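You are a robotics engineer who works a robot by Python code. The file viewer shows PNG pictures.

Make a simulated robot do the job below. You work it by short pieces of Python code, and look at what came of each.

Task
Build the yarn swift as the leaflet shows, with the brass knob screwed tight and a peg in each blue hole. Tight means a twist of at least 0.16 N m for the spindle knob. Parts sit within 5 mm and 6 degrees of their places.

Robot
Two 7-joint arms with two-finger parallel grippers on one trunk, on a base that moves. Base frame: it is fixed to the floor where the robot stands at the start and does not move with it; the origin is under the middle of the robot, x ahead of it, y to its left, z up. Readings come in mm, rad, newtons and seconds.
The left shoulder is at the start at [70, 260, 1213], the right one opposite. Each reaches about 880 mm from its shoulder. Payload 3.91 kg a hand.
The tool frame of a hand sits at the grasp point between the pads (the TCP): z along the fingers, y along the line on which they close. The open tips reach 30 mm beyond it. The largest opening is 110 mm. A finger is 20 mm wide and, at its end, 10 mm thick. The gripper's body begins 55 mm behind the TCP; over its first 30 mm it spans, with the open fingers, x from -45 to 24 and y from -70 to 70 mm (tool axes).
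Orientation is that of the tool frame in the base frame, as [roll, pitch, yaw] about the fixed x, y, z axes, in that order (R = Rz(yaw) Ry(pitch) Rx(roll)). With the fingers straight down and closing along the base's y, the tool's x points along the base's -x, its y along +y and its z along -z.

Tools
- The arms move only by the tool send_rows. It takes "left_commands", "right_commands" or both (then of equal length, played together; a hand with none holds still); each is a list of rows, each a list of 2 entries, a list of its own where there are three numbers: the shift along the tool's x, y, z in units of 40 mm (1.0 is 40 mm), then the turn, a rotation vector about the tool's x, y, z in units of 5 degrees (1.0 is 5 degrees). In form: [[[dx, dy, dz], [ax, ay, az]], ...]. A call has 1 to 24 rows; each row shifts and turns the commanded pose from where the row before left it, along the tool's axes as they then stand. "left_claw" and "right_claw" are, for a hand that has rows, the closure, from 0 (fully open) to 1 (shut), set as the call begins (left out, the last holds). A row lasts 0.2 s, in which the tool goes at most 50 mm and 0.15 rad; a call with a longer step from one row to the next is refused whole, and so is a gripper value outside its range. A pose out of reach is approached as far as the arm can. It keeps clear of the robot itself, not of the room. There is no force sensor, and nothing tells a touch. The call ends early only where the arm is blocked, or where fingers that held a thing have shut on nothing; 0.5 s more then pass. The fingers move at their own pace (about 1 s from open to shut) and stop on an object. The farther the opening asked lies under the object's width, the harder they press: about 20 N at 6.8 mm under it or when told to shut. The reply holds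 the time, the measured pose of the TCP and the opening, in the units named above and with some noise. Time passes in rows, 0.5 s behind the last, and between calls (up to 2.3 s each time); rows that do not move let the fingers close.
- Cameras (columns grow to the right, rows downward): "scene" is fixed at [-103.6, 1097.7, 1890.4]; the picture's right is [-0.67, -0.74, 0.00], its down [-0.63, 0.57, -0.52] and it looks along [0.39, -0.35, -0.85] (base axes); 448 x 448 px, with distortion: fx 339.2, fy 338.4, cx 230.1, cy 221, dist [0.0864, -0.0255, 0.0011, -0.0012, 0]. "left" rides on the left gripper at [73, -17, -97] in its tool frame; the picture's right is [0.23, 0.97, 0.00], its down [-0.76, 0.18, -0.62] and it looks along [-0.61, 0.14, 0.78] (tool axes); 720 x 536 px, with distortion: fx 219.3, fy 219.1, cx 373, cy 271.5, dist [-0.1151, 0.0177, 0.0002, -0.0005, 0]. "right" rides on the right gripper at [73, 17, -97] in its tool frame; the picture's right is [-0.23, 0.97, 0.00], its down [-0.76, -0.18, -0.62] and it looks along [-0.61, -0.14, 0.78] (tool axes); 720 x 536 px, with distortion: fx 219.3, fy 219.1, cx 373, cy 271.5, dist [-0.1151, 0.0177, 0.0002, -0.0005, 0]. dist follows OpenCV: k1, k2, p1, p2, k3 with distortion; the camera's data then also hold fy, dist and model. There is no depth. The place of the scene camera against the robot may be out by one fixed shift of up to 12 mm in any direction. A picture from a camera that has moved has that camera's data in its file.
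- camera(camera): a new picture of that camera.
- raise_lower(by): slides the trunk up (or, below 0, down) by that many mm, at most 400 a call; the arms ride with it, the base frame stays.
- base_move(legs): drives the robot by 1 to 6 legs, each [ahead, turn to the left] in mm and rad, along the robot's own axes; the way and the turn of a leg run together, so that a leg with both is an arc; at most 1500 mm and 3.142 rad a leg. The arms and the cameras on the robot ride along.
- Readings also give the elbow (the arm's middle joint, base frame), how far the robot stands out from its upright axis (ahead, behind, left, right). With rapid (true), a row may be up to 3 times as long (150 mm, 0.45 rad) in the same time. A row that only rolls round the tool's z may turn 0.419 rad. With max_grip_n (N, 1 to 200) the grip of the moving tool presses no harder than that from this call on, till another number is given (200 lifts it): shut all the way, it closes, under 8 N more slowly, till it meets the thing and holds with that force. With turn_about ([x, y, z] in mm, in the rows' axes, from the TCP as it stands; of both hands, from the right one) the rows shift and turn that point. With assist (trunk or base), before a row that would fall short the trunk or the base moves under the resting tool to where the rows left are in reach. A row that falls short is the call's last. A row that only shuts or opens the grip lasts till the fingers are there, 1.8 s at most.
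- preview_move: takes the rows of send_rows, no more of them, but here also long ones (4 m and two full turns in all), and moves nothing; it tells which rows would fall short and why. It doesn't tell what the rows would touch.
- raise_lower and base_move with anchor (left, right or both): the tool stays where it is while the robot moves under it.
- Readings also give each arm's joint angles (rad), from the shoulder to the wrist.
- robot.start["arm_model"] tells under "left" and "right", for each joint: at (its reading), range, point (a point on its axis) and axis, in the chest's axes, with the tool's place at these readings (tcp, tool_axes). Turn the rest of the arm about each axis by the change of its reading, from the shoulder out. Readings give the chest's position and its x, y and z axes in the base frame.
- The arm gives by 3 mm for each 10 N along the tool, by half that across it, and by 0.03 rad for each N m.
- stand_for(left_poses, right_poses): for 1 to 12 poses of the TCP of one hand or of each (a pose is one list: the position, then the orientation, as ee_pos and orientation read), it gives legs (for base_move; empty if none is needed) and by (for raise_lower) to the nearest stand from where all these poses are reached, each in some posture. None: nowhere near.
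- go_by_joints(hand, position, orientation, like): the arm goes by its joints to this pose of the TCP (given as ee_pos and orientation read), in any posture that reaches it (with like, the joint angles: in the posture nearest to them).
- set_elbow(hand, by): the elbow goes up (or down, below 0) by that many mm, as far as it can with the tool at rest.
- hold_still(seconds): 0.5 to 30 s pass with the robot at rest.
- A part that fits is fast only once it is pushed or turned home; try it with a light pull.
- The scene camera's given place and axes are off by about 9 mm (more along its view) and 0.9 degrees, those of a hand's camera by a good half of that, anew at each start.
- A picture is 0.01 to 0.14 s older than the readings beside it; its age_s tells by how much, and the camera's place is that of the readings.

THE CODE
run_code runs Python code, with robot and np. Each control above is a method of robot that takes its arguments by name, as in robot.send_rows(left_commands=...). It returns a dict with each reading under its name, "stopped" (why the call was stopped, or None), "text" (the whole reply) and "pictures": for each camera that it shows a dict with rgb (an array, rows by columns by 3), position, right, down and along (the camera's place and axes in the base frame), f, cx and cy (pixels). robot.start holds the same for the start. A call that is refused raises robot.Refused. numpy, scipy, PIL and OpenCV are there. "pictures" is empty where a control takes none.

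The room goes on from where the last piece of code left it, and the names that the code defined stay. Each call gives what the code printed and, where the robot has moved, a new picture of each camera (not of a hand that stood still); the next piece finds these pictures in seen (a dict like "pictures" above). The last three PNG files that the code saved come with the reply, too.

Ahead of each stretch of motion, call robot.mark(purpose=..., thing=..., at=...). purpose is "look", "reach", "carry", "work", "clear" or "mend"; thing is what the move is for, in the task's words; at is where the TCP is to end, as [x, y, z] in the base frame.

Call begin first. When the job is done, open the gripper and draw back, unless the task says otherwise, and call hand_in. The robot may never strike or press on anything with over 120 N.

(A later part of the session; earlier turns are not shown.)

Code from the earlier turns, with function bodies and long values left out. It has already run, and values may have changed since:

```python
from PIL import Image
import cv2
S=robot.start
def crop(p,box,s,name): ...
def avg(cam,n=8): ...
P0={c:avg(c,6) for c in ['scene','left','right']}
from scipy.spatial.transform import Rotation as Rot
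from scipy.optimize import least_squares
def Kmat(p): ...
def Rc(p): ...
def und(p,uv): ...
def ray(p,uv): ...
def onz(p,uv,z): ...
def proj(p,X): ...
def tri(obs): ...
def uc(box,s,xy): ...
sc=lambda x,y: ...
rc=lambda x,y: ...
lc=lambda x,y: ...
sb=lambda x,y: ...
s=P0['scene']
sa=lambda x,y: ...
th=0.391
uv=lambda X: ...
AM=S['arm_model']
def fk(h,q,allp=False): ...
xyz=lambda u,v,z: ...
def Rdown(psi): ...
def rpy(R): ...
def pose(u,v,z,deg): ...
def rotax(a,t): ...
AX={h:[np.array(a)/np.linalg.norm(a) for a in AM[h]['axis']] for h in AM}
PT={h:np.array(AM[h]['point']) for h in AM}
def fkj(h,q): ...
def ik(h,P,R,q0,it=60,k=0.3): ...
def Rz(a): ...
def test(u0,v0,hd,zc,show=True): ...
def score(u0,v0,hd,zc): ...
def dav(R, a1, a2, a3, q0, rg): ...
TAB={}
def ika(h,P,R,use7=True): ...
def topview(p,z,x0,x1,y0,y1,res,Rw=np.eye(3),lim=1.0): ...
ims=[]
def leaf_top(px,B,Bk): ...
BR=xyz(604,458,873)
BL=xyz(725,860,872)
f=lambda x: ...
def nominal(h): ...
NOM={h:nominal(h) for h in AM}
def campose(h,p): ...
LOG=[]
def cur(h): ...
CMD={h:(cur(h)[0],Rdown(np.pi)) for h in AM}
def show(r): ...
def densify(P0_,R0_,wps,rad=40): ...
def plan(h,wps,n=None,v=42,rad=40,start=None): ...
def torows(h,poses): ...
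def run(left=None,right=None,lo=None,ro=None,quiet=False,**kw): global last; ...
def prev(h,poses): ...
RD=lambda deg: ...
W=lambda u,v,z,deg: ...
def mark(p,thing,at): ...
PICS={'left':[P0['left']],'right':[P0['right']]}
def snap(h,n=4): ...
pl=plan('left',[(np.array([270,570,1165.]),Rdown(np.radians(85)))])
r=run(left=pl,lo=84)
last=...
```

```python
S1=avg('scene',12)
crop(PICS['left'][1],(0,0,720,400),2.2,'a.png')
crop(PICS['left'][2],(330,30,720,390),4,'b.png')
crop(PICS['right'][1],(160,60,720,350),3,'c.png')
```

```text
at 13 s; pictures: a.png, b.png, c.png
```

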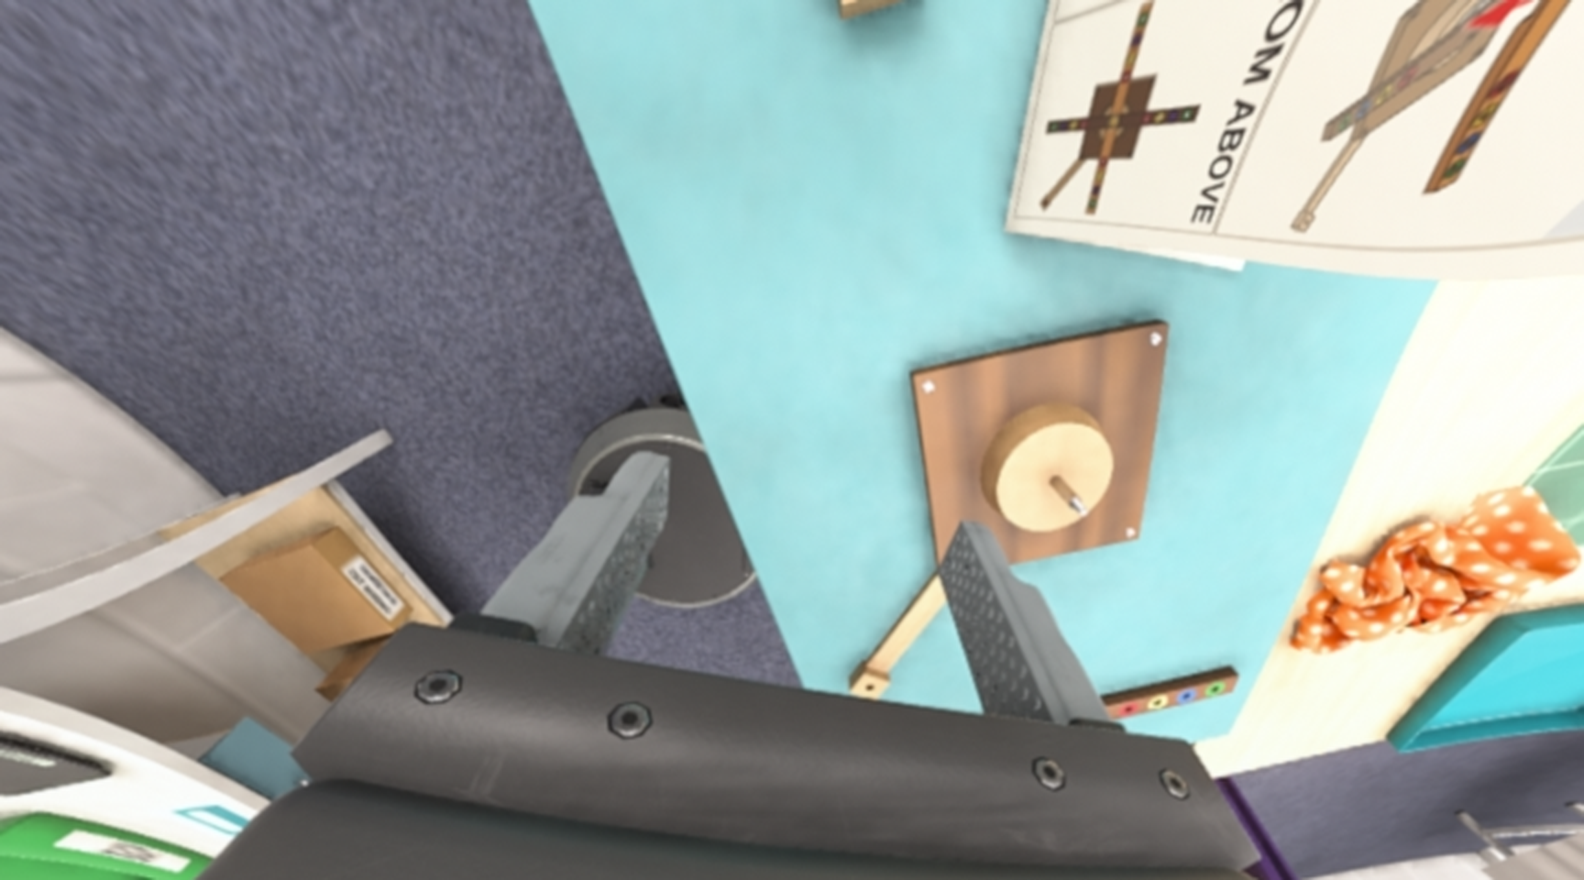

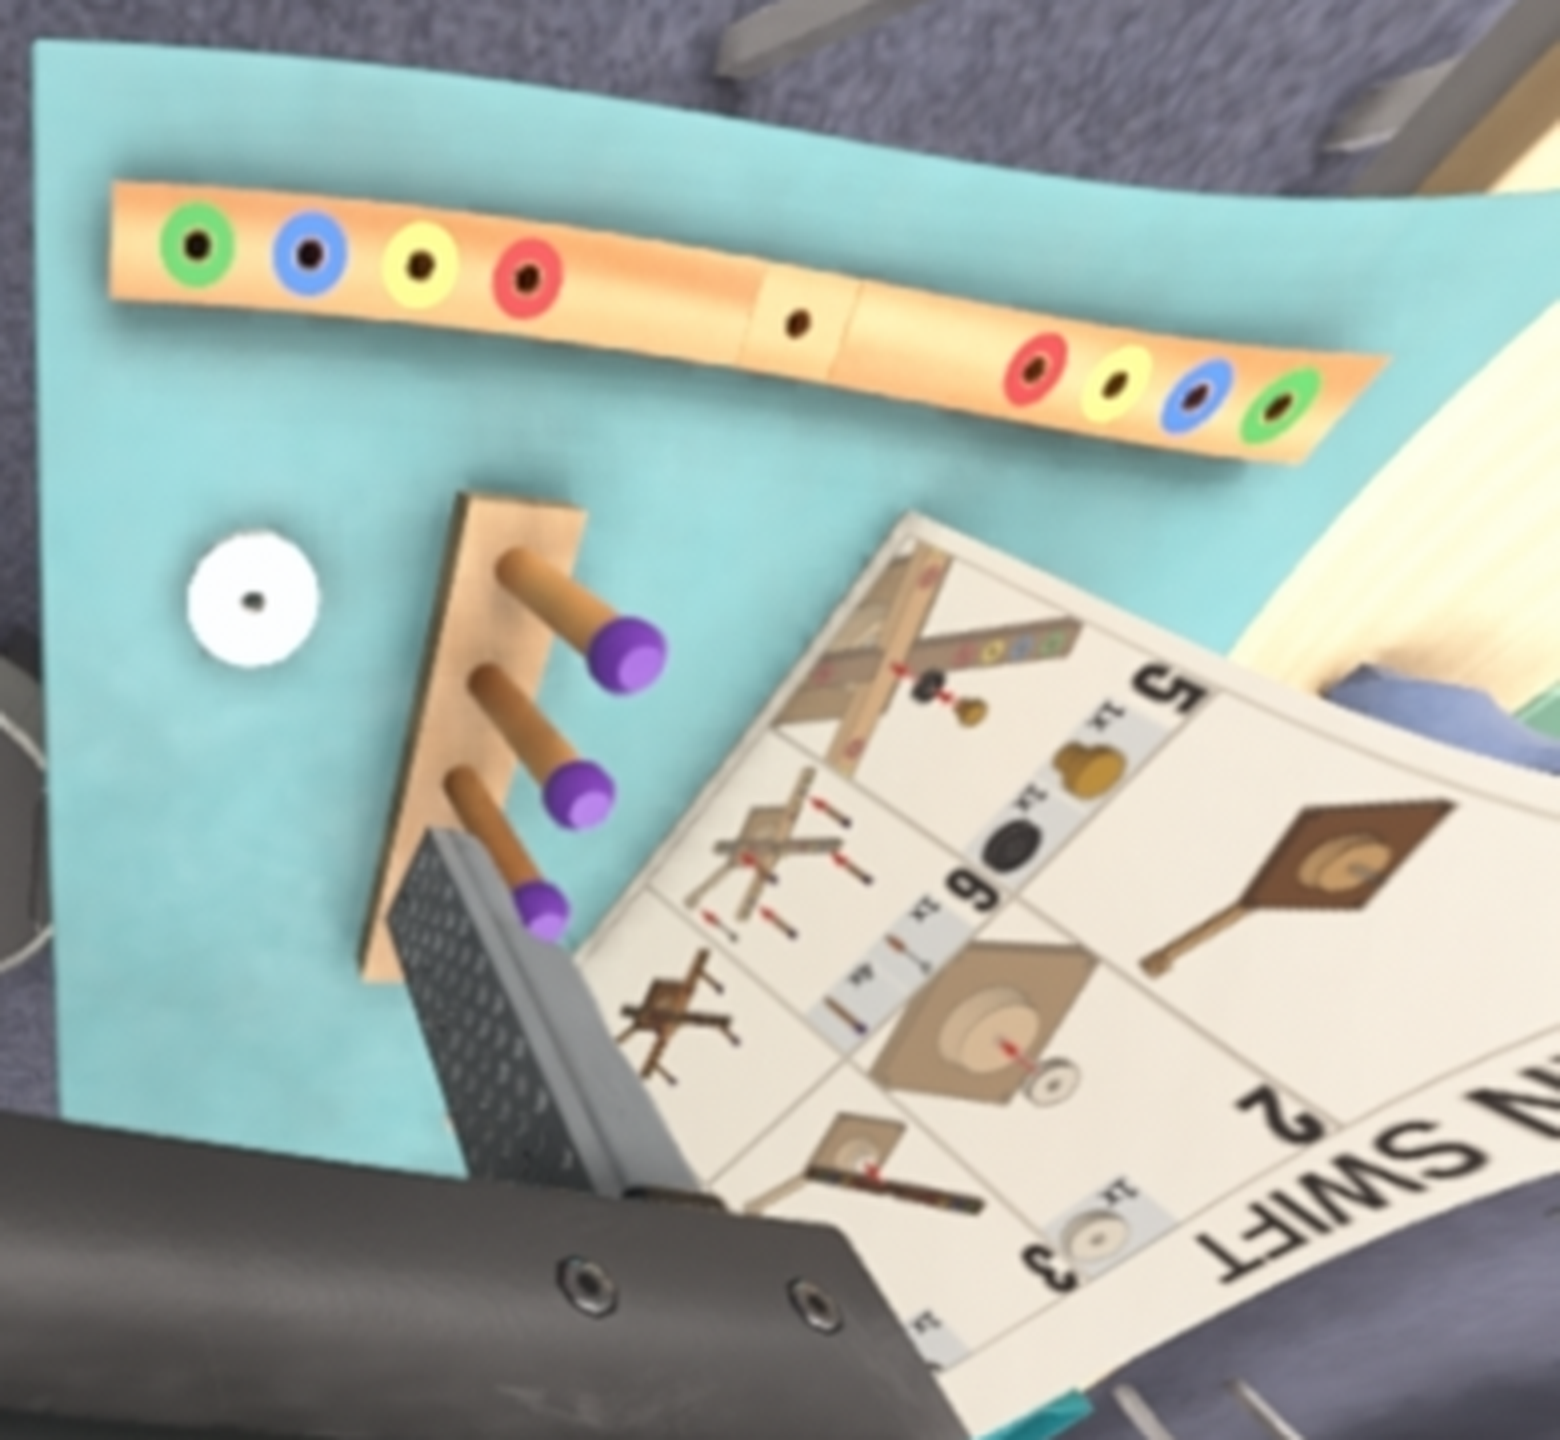

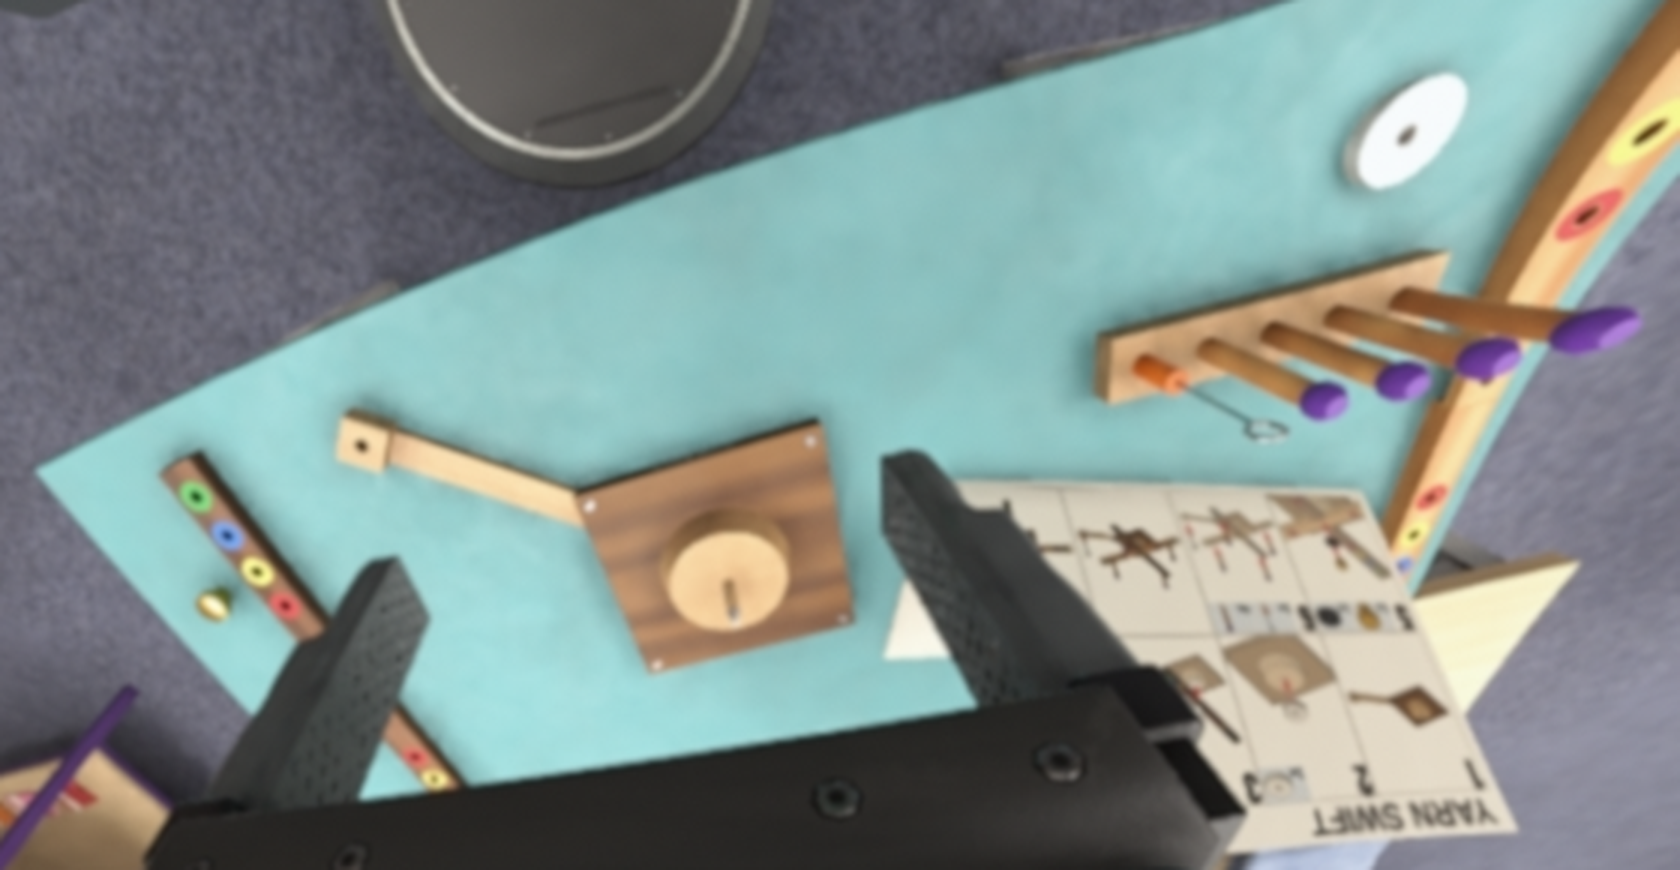

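```python
from scipy.ndimage import map_coordinates,gaussian_filter
V={'S':P0['scene'],'S1':S1}
def view(k): return V[k] if k[0]=='S' else PICS['left' if k[0]=='L' else 'right'][int(k[1:])]
camof=lambda k:{'S':'scene','L':'left','R':'right'}[k[0]]
CAL={c:np.zeros(6) for c in('scene','left','right')};DV={};LM={};OBS={}
def tcpof(k,dv=None):
    P,R=campose(camof(k),view(k));d=DV.get(k,np.zeros(6)) if dv is None else dv
    return P+d[:3],Rot.from_rotvec(d[3:]/1000).as_matrix()@R
def extr(k,cal=None,dv=None):
    c=camof(k);cal=CAL[c] if cal is None else cal;dR=Rot.from_rotvec(cal[3:]/1000).as_matrix();p=view(k)
    if c=='scene': return p['position']+cal[:3],Rc(p)@dR
    P,R=tcpof(k,dv);t,Rn=NOM[c];return P+R@(t+cal[:3]),R@Rn@dR
def cv(k):
    p=dict(view(k));o,R=extr(k);p.update(position=o,right=R[:,0],down=R[:,1],along=R[:,2]);return p
def tv(k):
    c=camof(k);p=dict(view(k));t,Rn=NOM[c];R=Rn@Rot.from_rotvec(CAL[c][3:]/1000).as_matrix();p.update(position=t+CAL[c][:3],right=R[:,0],down=R[:,1],along=R[:,2]);return p
def samp(p,px): return np.stack([map_coordinates(p['rgb'][...,i].astype(float),[px[...,1],px[...,0]],order=1,mode='nearest') for i in range(3)],-1)
def circ(p,X,r,w=0.4,it=4,arc=None,fixr=False):
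    X=np.array(X,float);an=np.linspace(0,2*np.pi,72,endpoint=False) if arc is None else np.radians(arc);D=np.c_[np.cos(an),np.sin(an),0*an];wd=w*r
    for _ in range(it):
        rs=np.linspace(r-wd,r+wd,41);px=proj(p,(X+D[:,None]*rs[None,:,None]).reshape(-1,3)).reshape(len(an),-1,2)
        g=np.linalg.norm(np.diff(samp(p,px),axis=1),axis=2);g=np.maximum(g-0.5*g.max(1,keepdims=True),0)+1e-9;rr=(g*(rs[1:]+rs[:-1])/2).sum(1)/g.sum(1)
        E=(X+D*rr[:,None])[:,:2];f=least_squares(lambda x:np.linalg.norm(E-x[:2],axis=1)-(r if fixr else x[2]),[X[0],X[1],r],loss='cauchy',f_scale=0.3)
        X[:2]=f.x[:2];r=f.x[2]
    return X,r,float(np.median(np.abs(f.fun)))
def add(k,f,sig,**d):
    for n,xy in d.items(): OBS[(k,n)]=(np.array(f(*xy)),sig)
sd=lambda x,y:uc((60,220),6,(x,y));l1=lambda x,y:uc((0,0),2.2,(x,y));l2=lambda x,y:uc((330,30),4,(x,y));r1=lambda x,y:uc((160,60),3,(x,y))
add('S',sc,.4,dg1=(913,351),db1=(846,334),dy1=(780,317),dr1=(716,300),dc=(538,269),dr2=(372,210),dy2=(312,193),db2=(253,177),dg2=(195,161),sptop=(327,614),s1=(537,656),s2=(412,897),s3=(240,555),FR=(1091,253),hub=(325,688),BR=(188,7))
add('S',sd,.4,lg1=(993,879),lb1=(914,839),ly1=(837,799),lr1=(760,761),lc=(557,659),lr2=(363,564),ly2=(294,530),lb2=(226,498),lg2=(160,465),ww=(1046,590))
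add('S1',lambda x,y:(x,y),1.,sock=(316,146))
add('R0',rc,.5,dg1=(130,424),db1=(168,476),dy1=(203,524),dr1=(235,570),dc=(308,670),dr2=(374,769),hub=(912,371),sptop=(988,408),s1=(709,302),s2=(1035,123),s3=(751,538),s4=(1020,403),sock=(408,277))
add('L0',lc,.5,ww=(657,298),lg1=(958,198),lb1=(941,288),lr1=(908,443),lc=(867,611))
add('L1',l1,.5,s2=(928,386),s4=(1156,339),s3=(1131,532),hub=(1056,479),sptop=(1081,510),sock=(870,687),dy2=(1158,702),db2=(1187,695),dg2=(1215,689))
add('L2',l2,.5,lg1=(197,245),lb1=(310,254),ly1=(420,265),lr1=(527,278),lc=(797,323),lr2=(1034,370),ly2=(1115,385),lb2=(1196,397),lg2=(1278,407),ww=(254,600),FL=(33,40))
add('R1',r1,.5,dg1=(196,496),db1=(227,535),dy1=(257,572),dr1=(286,606),dr2=(415,757),sock=(361,446),s1=(589,506),s2=(811,441),s3=(657,665),s4=(843,619),hub=(728,582),sptop=(734,615),ww=(1408,133),lr1=(1587,216),FR=(36,469))
add('S',sb,.6,FL=(587,1003))
SIGP=np.array([.7,.7,.7,1.5,1.5,1.5]);TOBS=[];EXTRA=[]
def BA(verbose=True):
    cnt={}
    for k,n in OBS:cnt.setdefault(n,[]).append(k)
    names=[n for n in cnt if len(cnt[n])>1];vs=sorted({k for k,n in OBS if n in names});hv=[k for k in vs if k[0]!='S'];cams=list(CAL)
    for n in names:
        if n not in LM:LM[n]=tri([(cv(k),OBS[(k,n)][0]) for k in cnt[n]])[0]
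    x0=np.concatenate([CAL[c] for c in cams]+[DV.get(k,np.zeros(6)) for k in hv]+[LM[n] for n in names]);o1=18+6*len(hv)
    by={k:[n for n in names if (k,n) in OBS] for k in vs};ix={k:[names.index(n) for n in by[k]] for k in vs}
    px={k:np.array([OBS[(k,n)][0] for n in by[k]]) for k in vs};sg={k:np.array([OBS[(k,n)][1] for n in by[k]])[:,None] for k in vs}
    base={k:campose(camof(k),view(k)) for k in hv};RS=Rc(V['S'])
    def pj(p,Y):
        x=Y[:,0]/Y[:,2];y=Y[:,1]/Y[:,2];k1,k2,p1,p2,_=p['dist'];r2=x*x+y*y;g=1+k1*r2+k2*r2*r2
        return np.c_[p['f']*(x*g+2*p1*x*y+p2*(r2+2*x*x))+p['cx'],p['fy']*(y*g+p1*(r2+2*y*y)+2*p2*x*y)+p['cy']]
    rod=lambda v:cv2.Rodrigues(v/1000)[0]
    def f(x,det=False):
        X=x[o1:].reshape(-1,3);out=[];cal={c:x[6*i:6*i+6] for i,c in enumerate(cams)};dR={c:rod(cal[c][3:]) for c in cams}
        for k in vs:
            c=camof(k)
            if c=='scene':o,R=view(k)['position']+cal[c][:3],RS@dR[c]
            else:
                j=18+6*hv.index(k);P,Rt=base[k];Rt=rod(x[j+3:j+6])@Rt;o=P+x[j:j+3]+Rt@(NOM[c][0]+cal[c][:3]);R=Rt@NOM[c][1]@dR[c]
            e=pj(view(k),(X[ix[k]]-o)@R)-px[k];out.append((e/sg[k]).ravel())
            if det:print(k,'rms',np.sqrt((e**2).mean()).round(2),DV.get(k,''),{n:a.round(1).tolist() for n,a,s_ in zip(by[k],e,sg[k]) if np.abs(a).max()>2.5*s_})
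        for c,Xt,q,s_ in TOBS: out.append(((pj(S['pictures'][c],(np.array([Xt])-NOM[c][0]-cal[c][:3])@(NOM[c][1]@dR[c]))-q)/s_).ravel())
        L=dict(zip(names,X))
        for g in EXTRA: out.append(np.atleast_1d(g(L)))
        out+=[cal['scene']/[10,10,10,12,12,12],cal['left']/[4,4,4,7,7,7],cal['right']/[4,4,4,7,7,7],(x[18:o1].reshape(-1,6)/SIGP).ravel()]
        return np.concatenate(out)
    r=least_squares(f,x0,loss='soft_l1',f_scale=2,max_nfev=25,x_scale='jac');x=r.x
    for i,c in enumerate(cams):CAL[c]=x[6*i:6*i+6]
    for i,k in enumerate(hv):DV[k]=x[18+6*i:24+6*i]
    for n,X in zip(names,x[o1:].reshape(-1,3)):LM[n]=X
    sd_=np.sqrt(np.diag(np.linalg.inv(r.jac.T@r.jac)))
    if verbose:
        f(x,True)
        for i,c in enumerate(cams):print(c,CAL[c],'+-',sd_[6*i:6*i+6])
    return {n:s_ for n,s_ in zip(names,sd_[o1:].reshape(-1,3))}
rings=[a+b+c for a in 'dl' for b in 'gbyr' for c in '12']
def flat(ns,s_):
    def g(L):
        z=np.array([L[n][2] for n in ns if n in L]);return (z-z.mean())/s_ if len(z) else np.zeros(1)
    return g
EXTRA[:]=[flat(rings,.2),flat(['s1','s2','s3','s4'],.3),flat(['FL','FR'],1)]
BA(False)
RAD={n:13 for n in rings};RAD.update(ww=28,hub=50)
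def refine(k,n,sig=.2,guess=None):
    p=cv(k);X,r,e=circ(p,onz(p,OBS[(k,n)][0],LM[n][2]) if guess is None else guess,RAD[n],w=min(.35,5/RAD[n]))
    OBS[(k,n)]=(proj(p,X)[0],sig);return f'{k}:{n} r{r:.1f} e{e:.2f}'
print([refine(k,n) for (k,n) in list(OBS) if n in rings])
print([refine(k,n,.3) for k,n in [('S','ww'),('L2','ww'),('L0','ww'),('R1','hub'),('L1','hub'),('R0','hub'),('S','hub')]])
sdv=BA()
for n in LM:print(n,uv(LM[n]),sdv[n])
```

```text
['S:dg1 r14.0 e0.62', 'S:db1 r13.5 e0.68', 'S:dy1 r14.8 e0.50', 'S:dr1 r14.9 e0.93', 'S:dr2 r12.7 e0.47', 'S:dy2 r14.1 e0.36', 'S:db2 r14.4 e0.33', 'S:dg2 r12.9 e0.42', 'S:lg1 r12.7 e0.23', 'S:lb1 r13.0 e0.11', 'S:ly1 r13.2 e0.36', 'S:lr1 r13.0 e0.33', 'S:lr2 r12.9 e0.24', 'S:ly2 r13.1 e0.80', 'S:lb2 r13.0 e0.22', 'S:lg2 r12.5 e0.26', 'R0:dg1 r13.6 e0.19', 'R0:db1 r13.6 e0.23', 'R0:dy1 r13.8 e0.16', 'R0:dr1 r14.7 e0.40', 'R0:dr2 r11.7 e0.47', 'L0:lg1 r12.9 e0.15', 'L0:lb1 r12.9 e0.19', 'L0:lr1 r12.9 e0.21', 'L1:dy2 r12.7 e0.50', 'L1:db2 r12.5 e0.45', 'L1:dg2 r12.1 e0.40', 'L2:lg1 r12.9 e0.08', 'L2:lb1 r13.0 e0.07', 'L2:ly1 r13.6 e0.16', 'L2:lr1 r12.9 e0.11', 'L2:lr2 r12.8 e0.08', 'L2:ly2 r14.0 e0.31', 'L2:lb2 r13.0 e0.14', 'L2:lg2 r12.8 e0.13', 'R1:dg1 r13.3 e0.60', 'R1:db1 r14.1 e0.40', 'R1:dy1 r14.9 e0.29', 'R1:dr1 r14.7 e0.66', 'R1:dr2 r9.6 e0.37', 'R1:lr1 r12.8 e0.30']
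['S:ww r28.2 e0.24', 'L2:ww r28.5 e0.17', 'L0:ww r28.7 e0.23', 'R1:hub r48.5 e0.21', 'L1:hub r48.8 e0.14', 'R0:hub r48.2 e0.23', 'S:hub r48.4 e0.37']
L0 rms 0.1 [-0.08 -0.01 -0.27 -0.35  0.27 -0.07] {}
L1 rms 0.15 [ 0.38  0.14  0.1  -0.15 -0.52  1.02] {}
L2 rms 0.09 [-0.18 -0.34  0.24 -0.25 -0.12 -0.75] {}
R0 rms 0.16 [-0.4  -0.23 -0.22 -0.45  0.58 -0.59] {}
R1 rms 0.42 [ 0.23  0.45  0.39  0.43 -0.55  0.77] {'sptop': [0.4, 2.0]}
S rms 0.23  {}
S1 rms 0.88  {}
scene [ 10.45   7.05 -16.26  -4.35  -4.75   6.09] +- [3.73 3.13 4.93 3.37 3.57 2.65]
left [-3.12  3.04  0.13 -5.6   7.44  0.17] +- [1.5  1.31 3.11 3.27 2.92 3.15]
right [ 1.24  4.62 -4.12 -3.24  0.7  -5.54] +- [1.86 1.68 3.3  2.95 2.13 2.29]
dg1 [ 431.8  -105.18  880.47] [1.86 2.01 3.51]
db1 [ 472.22 -103.53  880.54] [1.89 2.01 3.51]
dy1 [ 512.19 -101.84  880.49] [1.93 2.03 3.51]
dr1 [ 551.63 -100.33  880.63] [2.   2.07 3.51]
dc [661.89 -95.9  869.2 ] [2.83 2.42 4.17]
dr2 [771.72 -97.27 880.5 ] [2.51 2.26 3.51]
dy2 [809.58 -86.54 880.52] [2.65 2.54 3.51]
db2 [849.21 -84.13 880.51] [2.8  2.59 3.51]
dg2 [887.56 -81.38 880.54] [2.96 2.66 3.51]
sptop [636.51 289.67 956.6 ] [1.58 1.51 3.51]
s1 [548.47 200.2  877.63] [1.62 1.68 3.59]
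s2 [548.3  378.1  877.59] [1.28 1.32 3.59]
s3 [727.12 200.29 877.6 ] [1.97 1.81 3.59]
FR [ 359.68 -248.23  864.17] [3.53 6.22 6.06]
hub [637.15 289.27 905.59] [1.48 1.45 3.52]
lg1 [416.39 931.11 880.52] [1.3  1.36 3.51]
lb1 [456.29 931.09 880.53] [1.24 1.42 3.51]
ly1 [496.05 930.93 880.53] [1.23 1.49 3.51]
lr1 [536.07 931.04 880.55] [1.22 1.55 3.51]
lc [646.17 931.09 878.74] [1.81 1.97 4.1 ]
lr2 [754.99 931.09 880.54] [1.77 2.07 3.51]
ly2 [795.1  930.91 880.48] [1.93 2.17 3.51]
lb2 [834.48 931.14 880.54] [2.09 2.28 3.51]
lg2 [874.33 931.16 880.54] [2.27 2.38 3.51]
ww [449.3  802.91 871.67] [1.04 1.11 3.53]
sock [441.48  55.47 884.49] [1.63 1.85 3.6 ]
s4 [726.66 378.4  877.63] [1.8  1.64 3.6 ]
FL [358.19 991.17 864.12] [1.85 1.67 5.91]
at 13 s; pictures: none, as the robot has not moved
```

```python
def ov(p,box,s_,lines=(),pts=(),gam=1.0):
    im=Image.fromarray((255*(np.clip(p['rgb'],0,255)/255)**gam).astype(np.uint8)).crop(box);im=np.array(im.resize((int(im.width*s_),int(im.height*s_)),Image.BICUBIC))
    T=lambda X:((proj(p,X)+.5-np.array(box[:2]))*s_-.5)
    for L in lines: cv2.polylines(im,[(T(L)*16).astype(np.int32)],False,(255,0,0),1,cv2.LINE_AA,4)
    for X in pts: cv2.circle(im,tuple(int(a) for a in (T(X)[0]*16)),40,(255,0,255),-1,cv2.LINE_AA,4)
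    return im
def seg(*P): return np.vstack([np.linspace(np.array(a,float),np.array(b,float),12) for a,b in zip(P[:-1],P[1:])])
def fingers(o):
    L=[]
    for g in(-1,1):
        y=g*o/2;L.append(seg([10,y,-20],[10,y,30],[-10,y,30],[-10,y,-20]));L.append(seg([10,y,30],[10,y+10*g,30],[10,y+10*g,15]))
    return L
def save(name,ims,ax=0):
    m=max(i.shape[1-ax] for i in ims);ims=[np.pad(i,[(0,m-i.shape[0]) if ax else (0,0),(0,0) if ax else (0,m-i.shape[1]),(0,0)]) for i in ims];Image.fromarray(np.concatenate(ims,ax)).save(name)
save('a.png',[ov(tv('L0'),(220,185,520,305),5,fingers(110),gam=.7),ov(tv('L2'),(220,185,520,305),5,fingers(84),gam=.7)])
save('b.png',[ov(tv('R1'),(230,195,530,315),5,fingers(110),gam=.6),ov(tv('R0'),(230,195,530,315),5,gam=.6)])
```

```text
at 13 s; pictures: a.png, b.png
```

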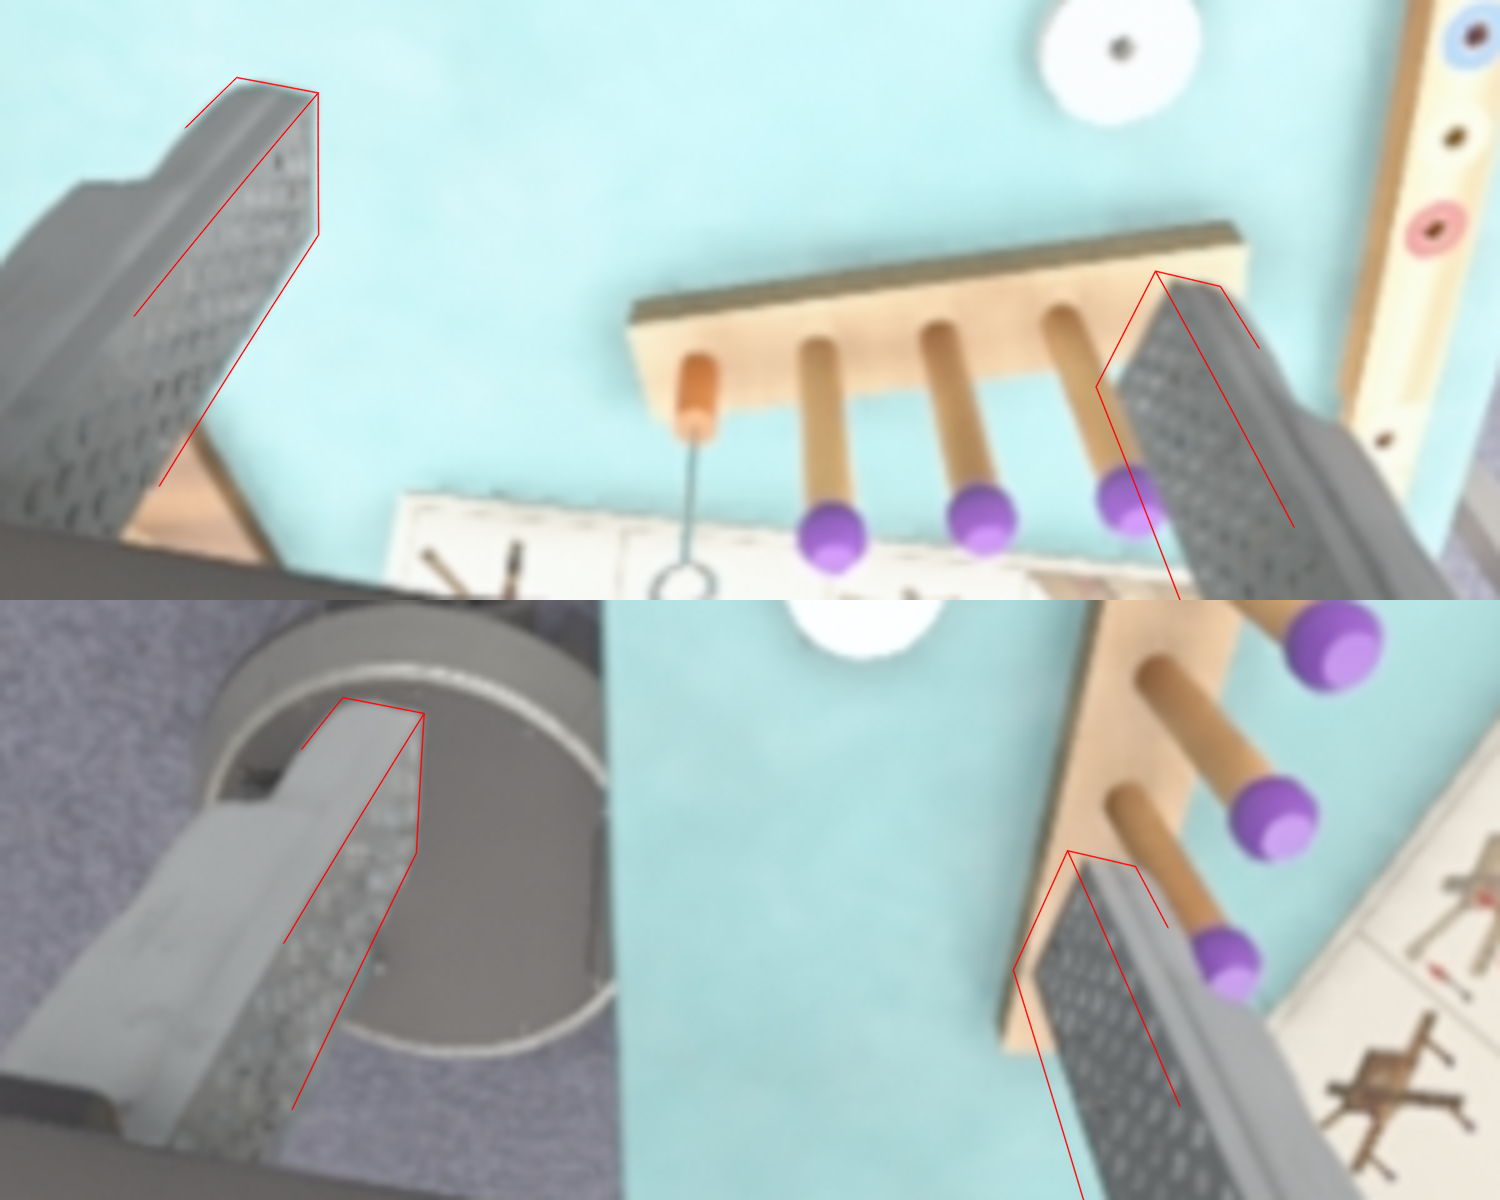

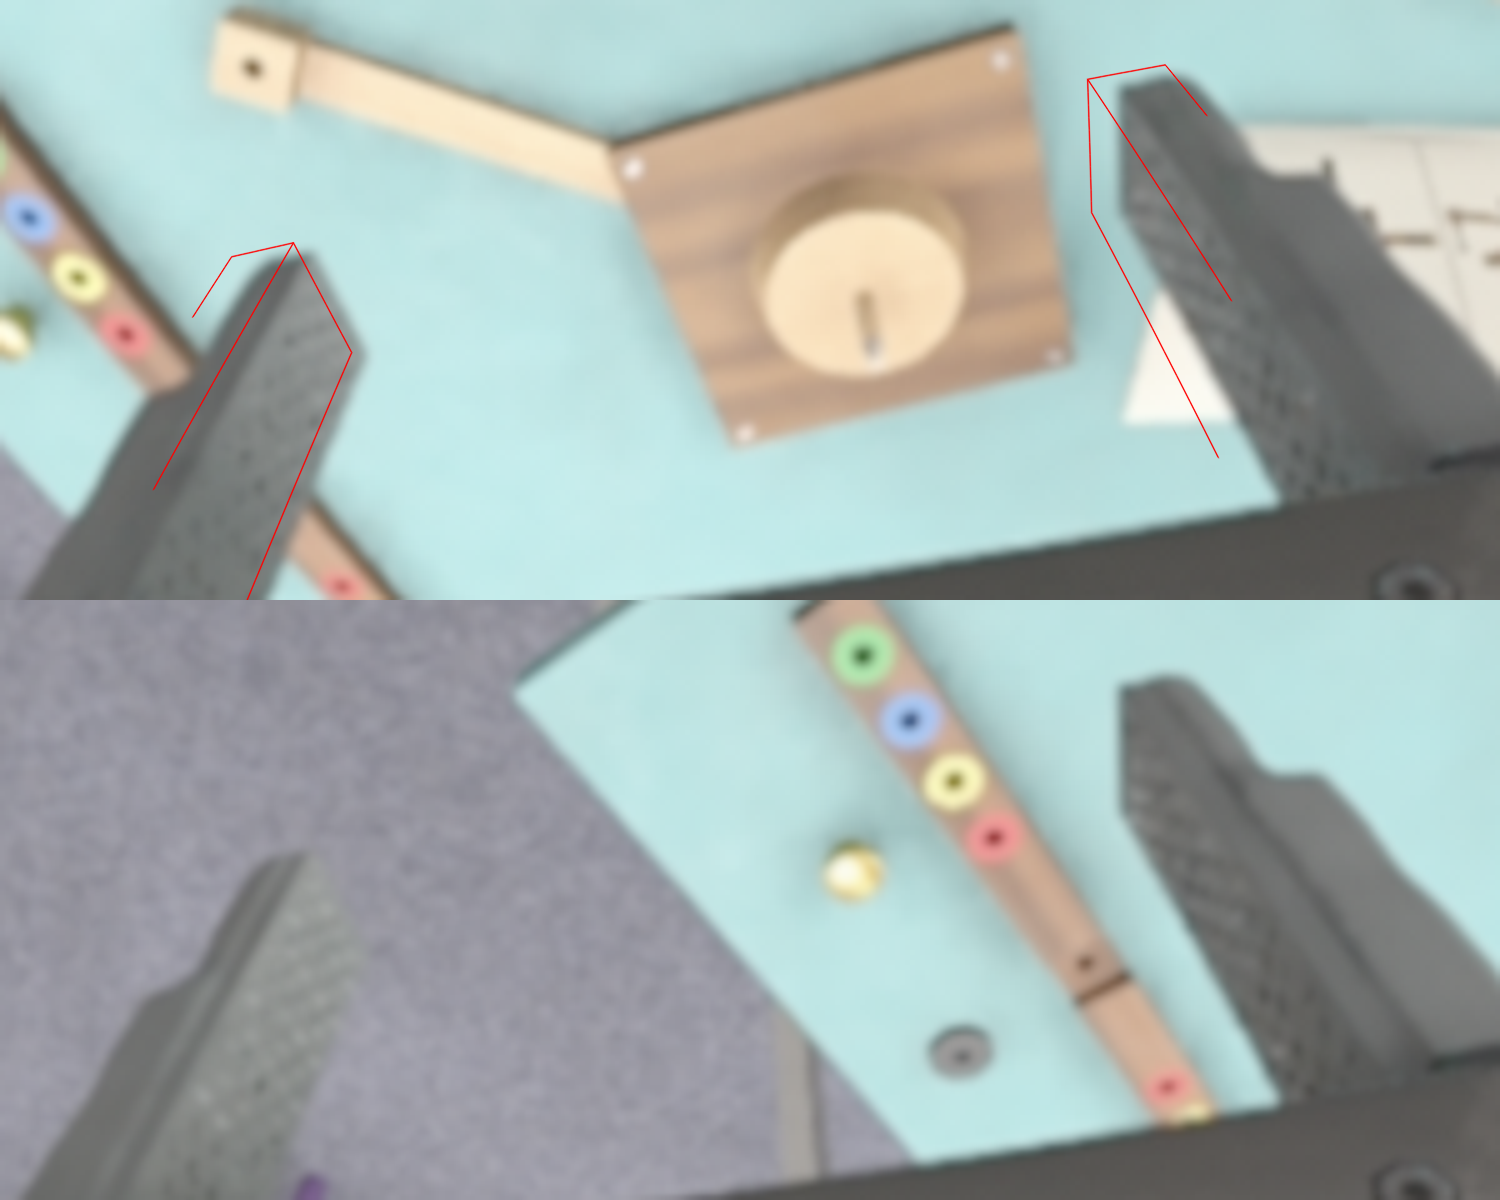

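```python
fl=lambda x,y:np.array(uc((220,185),5,(x,y)));fr=lambda x,y:np.array(uc((230,195),5,(x,y)))
TOBS[:]=[('left',[9.2,-55,30],fl(317,95),.6),('left',[-9.2,-55,30],fl(315,228),.6),('left',[9.2,55,30],fl(1174,279),.6),('left',[-9.2,55,30],fl(1117,387),.6),
('left',[9.2,-42,30],fl(422,115),.6),('left',[-9.2,-42,30],fl(415,250),.9),('left',[9.2,42,30],fl(1085,260),.6),('left',[-9.2,42,30],fl(1033,372),.6),
('right',[9.2,-55,30],fr(312,251),.6),('right',[-9.2,-55,30],fr(368,355),.6),('right',[9.2,55,30],fr(1119,87),.6),('right',[-9.2,55,30],fr(1120,210),.6)]
for k in [('R1','dr2'),('R0','dr2'),('R1','sptop'),('S1','sock')]:OBS.pop(k)
add('R1',r1,.4,dg1=(196,496),db1=(227,535),dy1=(257,572),dr1=(286,606),dr2=(415,757));add('R0',rc,.4,dr2=(374,769))
add('S',sc,.25,dg1=(913,351),db1=(846,334),dy1=(780,317),dr1=(716,300),dr2=(372,210),dy2=(312,193),db2=(253,177),dg2=(195,161))
sdv=BA()
for n in LM:print(n,uv(LM[n]),sdv[n])
for c,X,q,_ in TOBS:print(c,proj(tv(c[0].upper()+'0'),X)[0]-q)
# table height from the lower edge of the light arm and the washer
p=cv('L0');print('arm top edge',uv(onz(p,lc(927,124),LM['lg1'][2])),uv(onz(p,lc(1012,121),LM['lg1'][2])))
for z in(856,859,862,865):print(z,uv(onz(p,lc(908,120),z)))
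print(tri([(cv('L1'),l1(1243,269)),(cv('R0'),rc(1052,456)),(cv('R1'),r1(884,659))]))
```

```text
L0 rms 0.07 [-0.67 -0.4  -0.43 -0.96  0.86  0.41] {}
L1 rms 0.22 [ 0.7  -0.17  0.58 -1.11 -1.72  0.31] {}
L2 rms 0.08 [ 0.    0.05  0.3   0.18 -0.14 -1.34] {}
R0 rms 0.12 [-0.24 -0.2  -0.31 -0.52  0.44 -0.51] {}
R1 rms 0.18 [ 0.17  0.78 -0.06  0.52 -0.38  1.  ] {}
S rms 0.2  {}
scene [ 12.42   4.22 -14.34  -7.88  -4.62   6.42] +- [3.61 2.33 3.72 3.03 3.29 2.13]
left [-5.67  1.78  3.75 -3.25 10.42  1.62] +- [0.43 0.39 0.42 2.67 2.28 2.04]
right [ 1.03  1.09 -1.82 -2.12  1.36 -4.91] +- [0.51 0.37 0.52 2.7  1.97 1.5 ]
dg1 [ 431.19 -108.34  877.1 ] [1.34 1.02 1.26]
db1 [ 471.27 -106.38  877.11] [1.41 1.03 1.27]
dy1 [ 511.43 -104.98  877.1 ] [1.5  1.04 1.27]
dr1 [ 551.21 -102.43  877.13] [1.59 1.05 1.27]
dc [661.79 -98.69 865.03] [2.53 1.59 2.58]
dr2 [770.54 -93.16 877.09] [2.25 1.33 1.27]
dy2 [810.48 -90.5  877.1 ] [2.34 1.7  1.27]
db2 [850.01 -88.44 877.1 ] [2.51 1.73 1.27]
dg2 [889.69 -87.21 877.11] [2.68 1.75 1.27]
sptop [636.5  287.61 954.2 ] [1.21 1.03 1.46]
s1 [547.92 197.9  874.62] [1.32 1.06 1.5 ]
s2 [547.85 376.11 874.6 ] [1.02 0.87 1.49]
s3 [726.91 197.98 874.58] [1.64 1.15 1.5 ]
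FR [ 358.99 -251.07  860.2 ] [3.21 5.92 5.24]
hub [636.78 287.04 902.57] [1.11 0.85 1.4 ]
lg1 [416.29 930.22 877.11] [0.83 1.1  1.26]
lb1 [456.2  930.21 877.11] [0.81 1.14 1.27]
ly1 [496.01 930.06 877.11] [0.82 1.19 1.27]
lr1 [536.07 930.19 877.13] [0.83 1.23 1.27]
lc [646.74 930.35 874.81] [1.51 1.67 2.44]
lr2 [755.93 930.28 877.11] [1.41 1.65 1.27]
ly2 [796.26 930.11 877.06] [1.58 1.75 1.27]
lb2 [835.88 930.36 877.13] [1.73 1.84 1.27]
lg2 [875.98 930.4  877.13] [1.91 1.94 1.27]
ww [449.23 801.94 868.08] [0.74 0.96 1.39]
sock [441.06  52.9  880.96] [1.32 1.08 1.78]
s4 [726.57 376.28 874.63] [1.48 1.13 1.52]
FL [358.05 990.39 860.16] [1.4  1.46 5.06]
left [-0.36  0.16]
left [0.12 0.54]
left [-0.06 -0.17]
left [-0.12  0.06]
left [0.48 0.38]
left [ 0.36 -0.07]
left [-0.15 -0.52]
left [-0.24 -0.4 ]
right [-0.01  0.09]
right [-0.5  -0.23]
right [ 0.06 -0.02]
right [0.16 0.24]
arm top edge [384.42 910.31 877.11] [386.2  947.81 877.11]
856 [386.83 913.56 856.  ]
859 [386.16 911.89 859.  ]
862 [385.5  910.22 862.  ]
865 [384.83 908.55 865.  ]
(array([582.4 , 685.97, 861.61]), [1.3, 1.4, 1.3])
at 13 s; pictures: none, as the robot has not moved
```

```python
def sync(h):
    k=h[0].upper()+str(len(PICS[h])-1);CMD[h]=tcpof(k)
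sync('left');sync('right')
pr=plan('right',[W(662,-99,1030,2.7)],n=24);prev('right',pr)
pl=plan('left',[W(449.2,802,930,80)]);prev('left',pl);print(len(pl),np.abs(np.array(torows('right',pr))).max((0,2)))
mark('reach','white washer',xyz(449,802,892))
r=run(left=plan('left',[W(449.2,802,930,80)],n=16),right=pr,ro=62)
snap('left');snap('right');
```

```text
every row is in reach
every row is in reach
8 [0.52 1.54]
t 19.1 stopped None
left uv [448.51 799.4  931.2 ] psi 80.16 zax [  0.08  -0.07 -57.3 ] open 83.9 q [-0.27  1.91 -0.17  2.15 -1.02  0.03  0.53] cmd [449.2 802.  930. ]
right uv [ 662.19 -100.45 1027.8 ] psi 2.75 zax [ -0.3    0.25 -57.3 ] open 62.6 q [ 2.    0.52 -2.2   1.32 -1.26  0.46 -0.95] cmd [ 662.  -99. 1030.]
left pic 3 cam-derived [447.14 800.85 930.18] psi 80.04 [  0.14   0.1  -57.3 ]
right pic 2 cam-derived [ 662.33  -99.33 1028.43] psi 2.8 [ -0.29   0.24 -57.3 ]
at 19 s; pictures: scene, right, left
```

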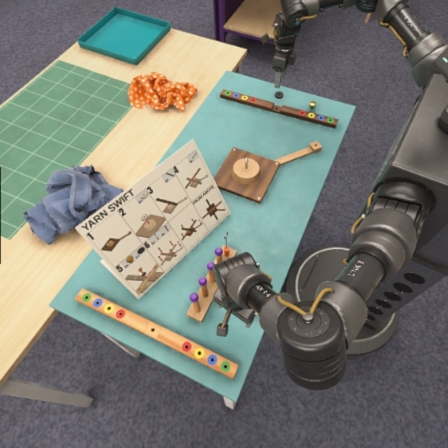

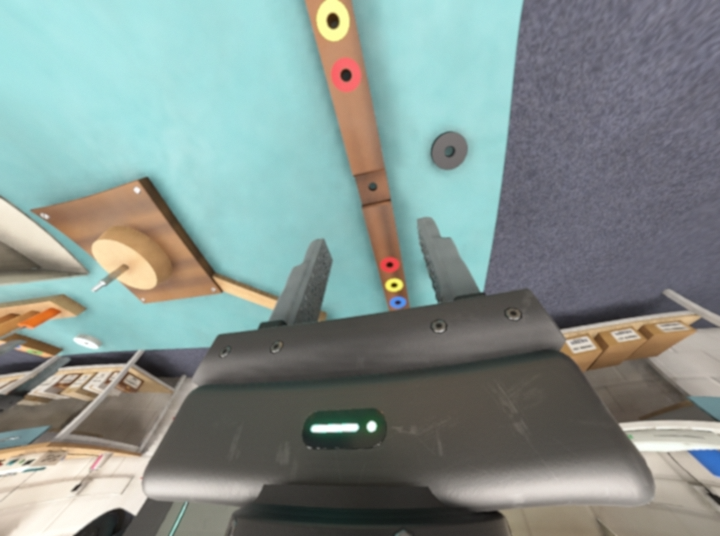

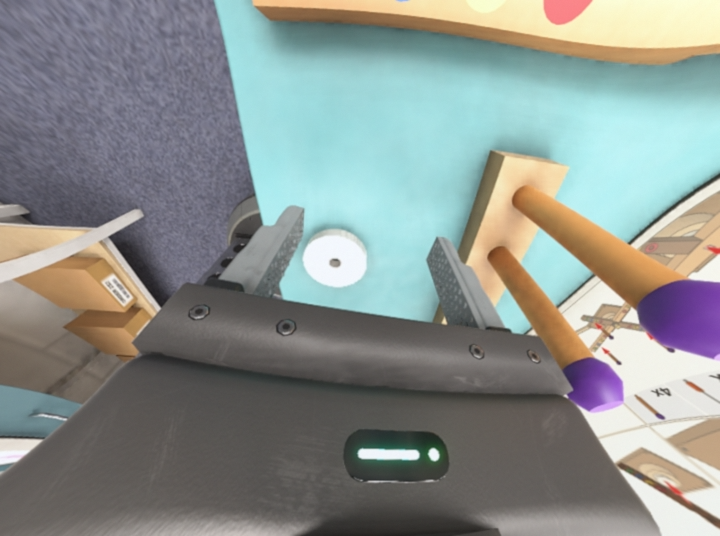

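```python
RAD.update(ww=28.5,hub=48.5,dc=4.7,lc=4.7,bw=19)
def auto(k,ns,sig=.2):
    print([refine(k,n,sig,LM[n]) for n in ns])
auto('L3',['ww']);auto('R2',['dy2','dr2','dr1','dy1','db1','dc'])
t=tv('R2')
for px in[(143,487),(655,490),(196,388),(560,352),(208,340),(545,284),(575,332)]:
    o,d=ray(t,px);print(px,[o+d*(x-o[0])/d[0] for x in(24,30,35)])
crop(view('R2'),(0,160,280,370),5,'a.png');crop(view('L3'),(280,130,720,430),3.5,'b.png');crop(view('R2'),(330,110,490,230),8,'c.png')
print('peg4',uv(tri([(cv('L2'),l2(628,655)),(cv('R1'),r1(1594,331)),(cv('S'),sd(804,464))])[0]))
print('peg3',uv(tri([(cv('L2'),l2(579,795)),(cv('R1'),r1(1489,359)),(cv('S'),sd(856,368))])[0]))
```

```text
['L3:ww r26.5 e0.92']
['R2:dy2 r13.7 e0.07', 'R2:dr2 r13.6 e0.09', 'R2:dr1 r13.8 e0.15', 'R2:dy1 r14.0 e0.14', 'R2:db1 r14.0 e0.38', 'R2:dc r4.8 e0.09']
(143, 487) [array([ 24.  , -46.48, -97.89]), array([ 30.  , -38.74, -98.  ]), array([ 35.  , -32.28, -98.1 ])]
(655, 490) [array([ 24.  ,  49.45, -98.2 ]), array([ 30.  ,  45.69, -98.28]), array([ 35.  ,  42.55, -98.34])]
(196, 388) [array([ 24.  , -47.33, -75.33]), array([ 30.  , -39.48, -78.14]), array([ 35.  , -32.95, -80.49])]
(560, 352) [array([ 24.  ,  49.74, -75.62]), array([ 30.  ,  45.94, -78.4 ]), array([ 35.  ,  42.78, -80.72])]
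(208, 340) [array([ 24.  , -54.47, -57.49]), array([ 30.  , -45.77, -62.45]), array([ 35.  , -38.52, -66.58])]
(545, 284) [array([ 24.  ,  58.07, -54.82]), array([ 30.  ,  53.28, -60.09]), array([ 35.  ,  49.28, -64.49])]
(575, 332) [array([ 24.  ,  56.05, -71.5 ]), array([ 30.  ,  51.5 , -74.78]), array([ 35.  ,  47.71, -77.51])]
peg4 [556.41 827.58 988.84]
peg3 [556.36 777.61 988.44]
at 19 s; pictures: a.png, b.png, c.png
```

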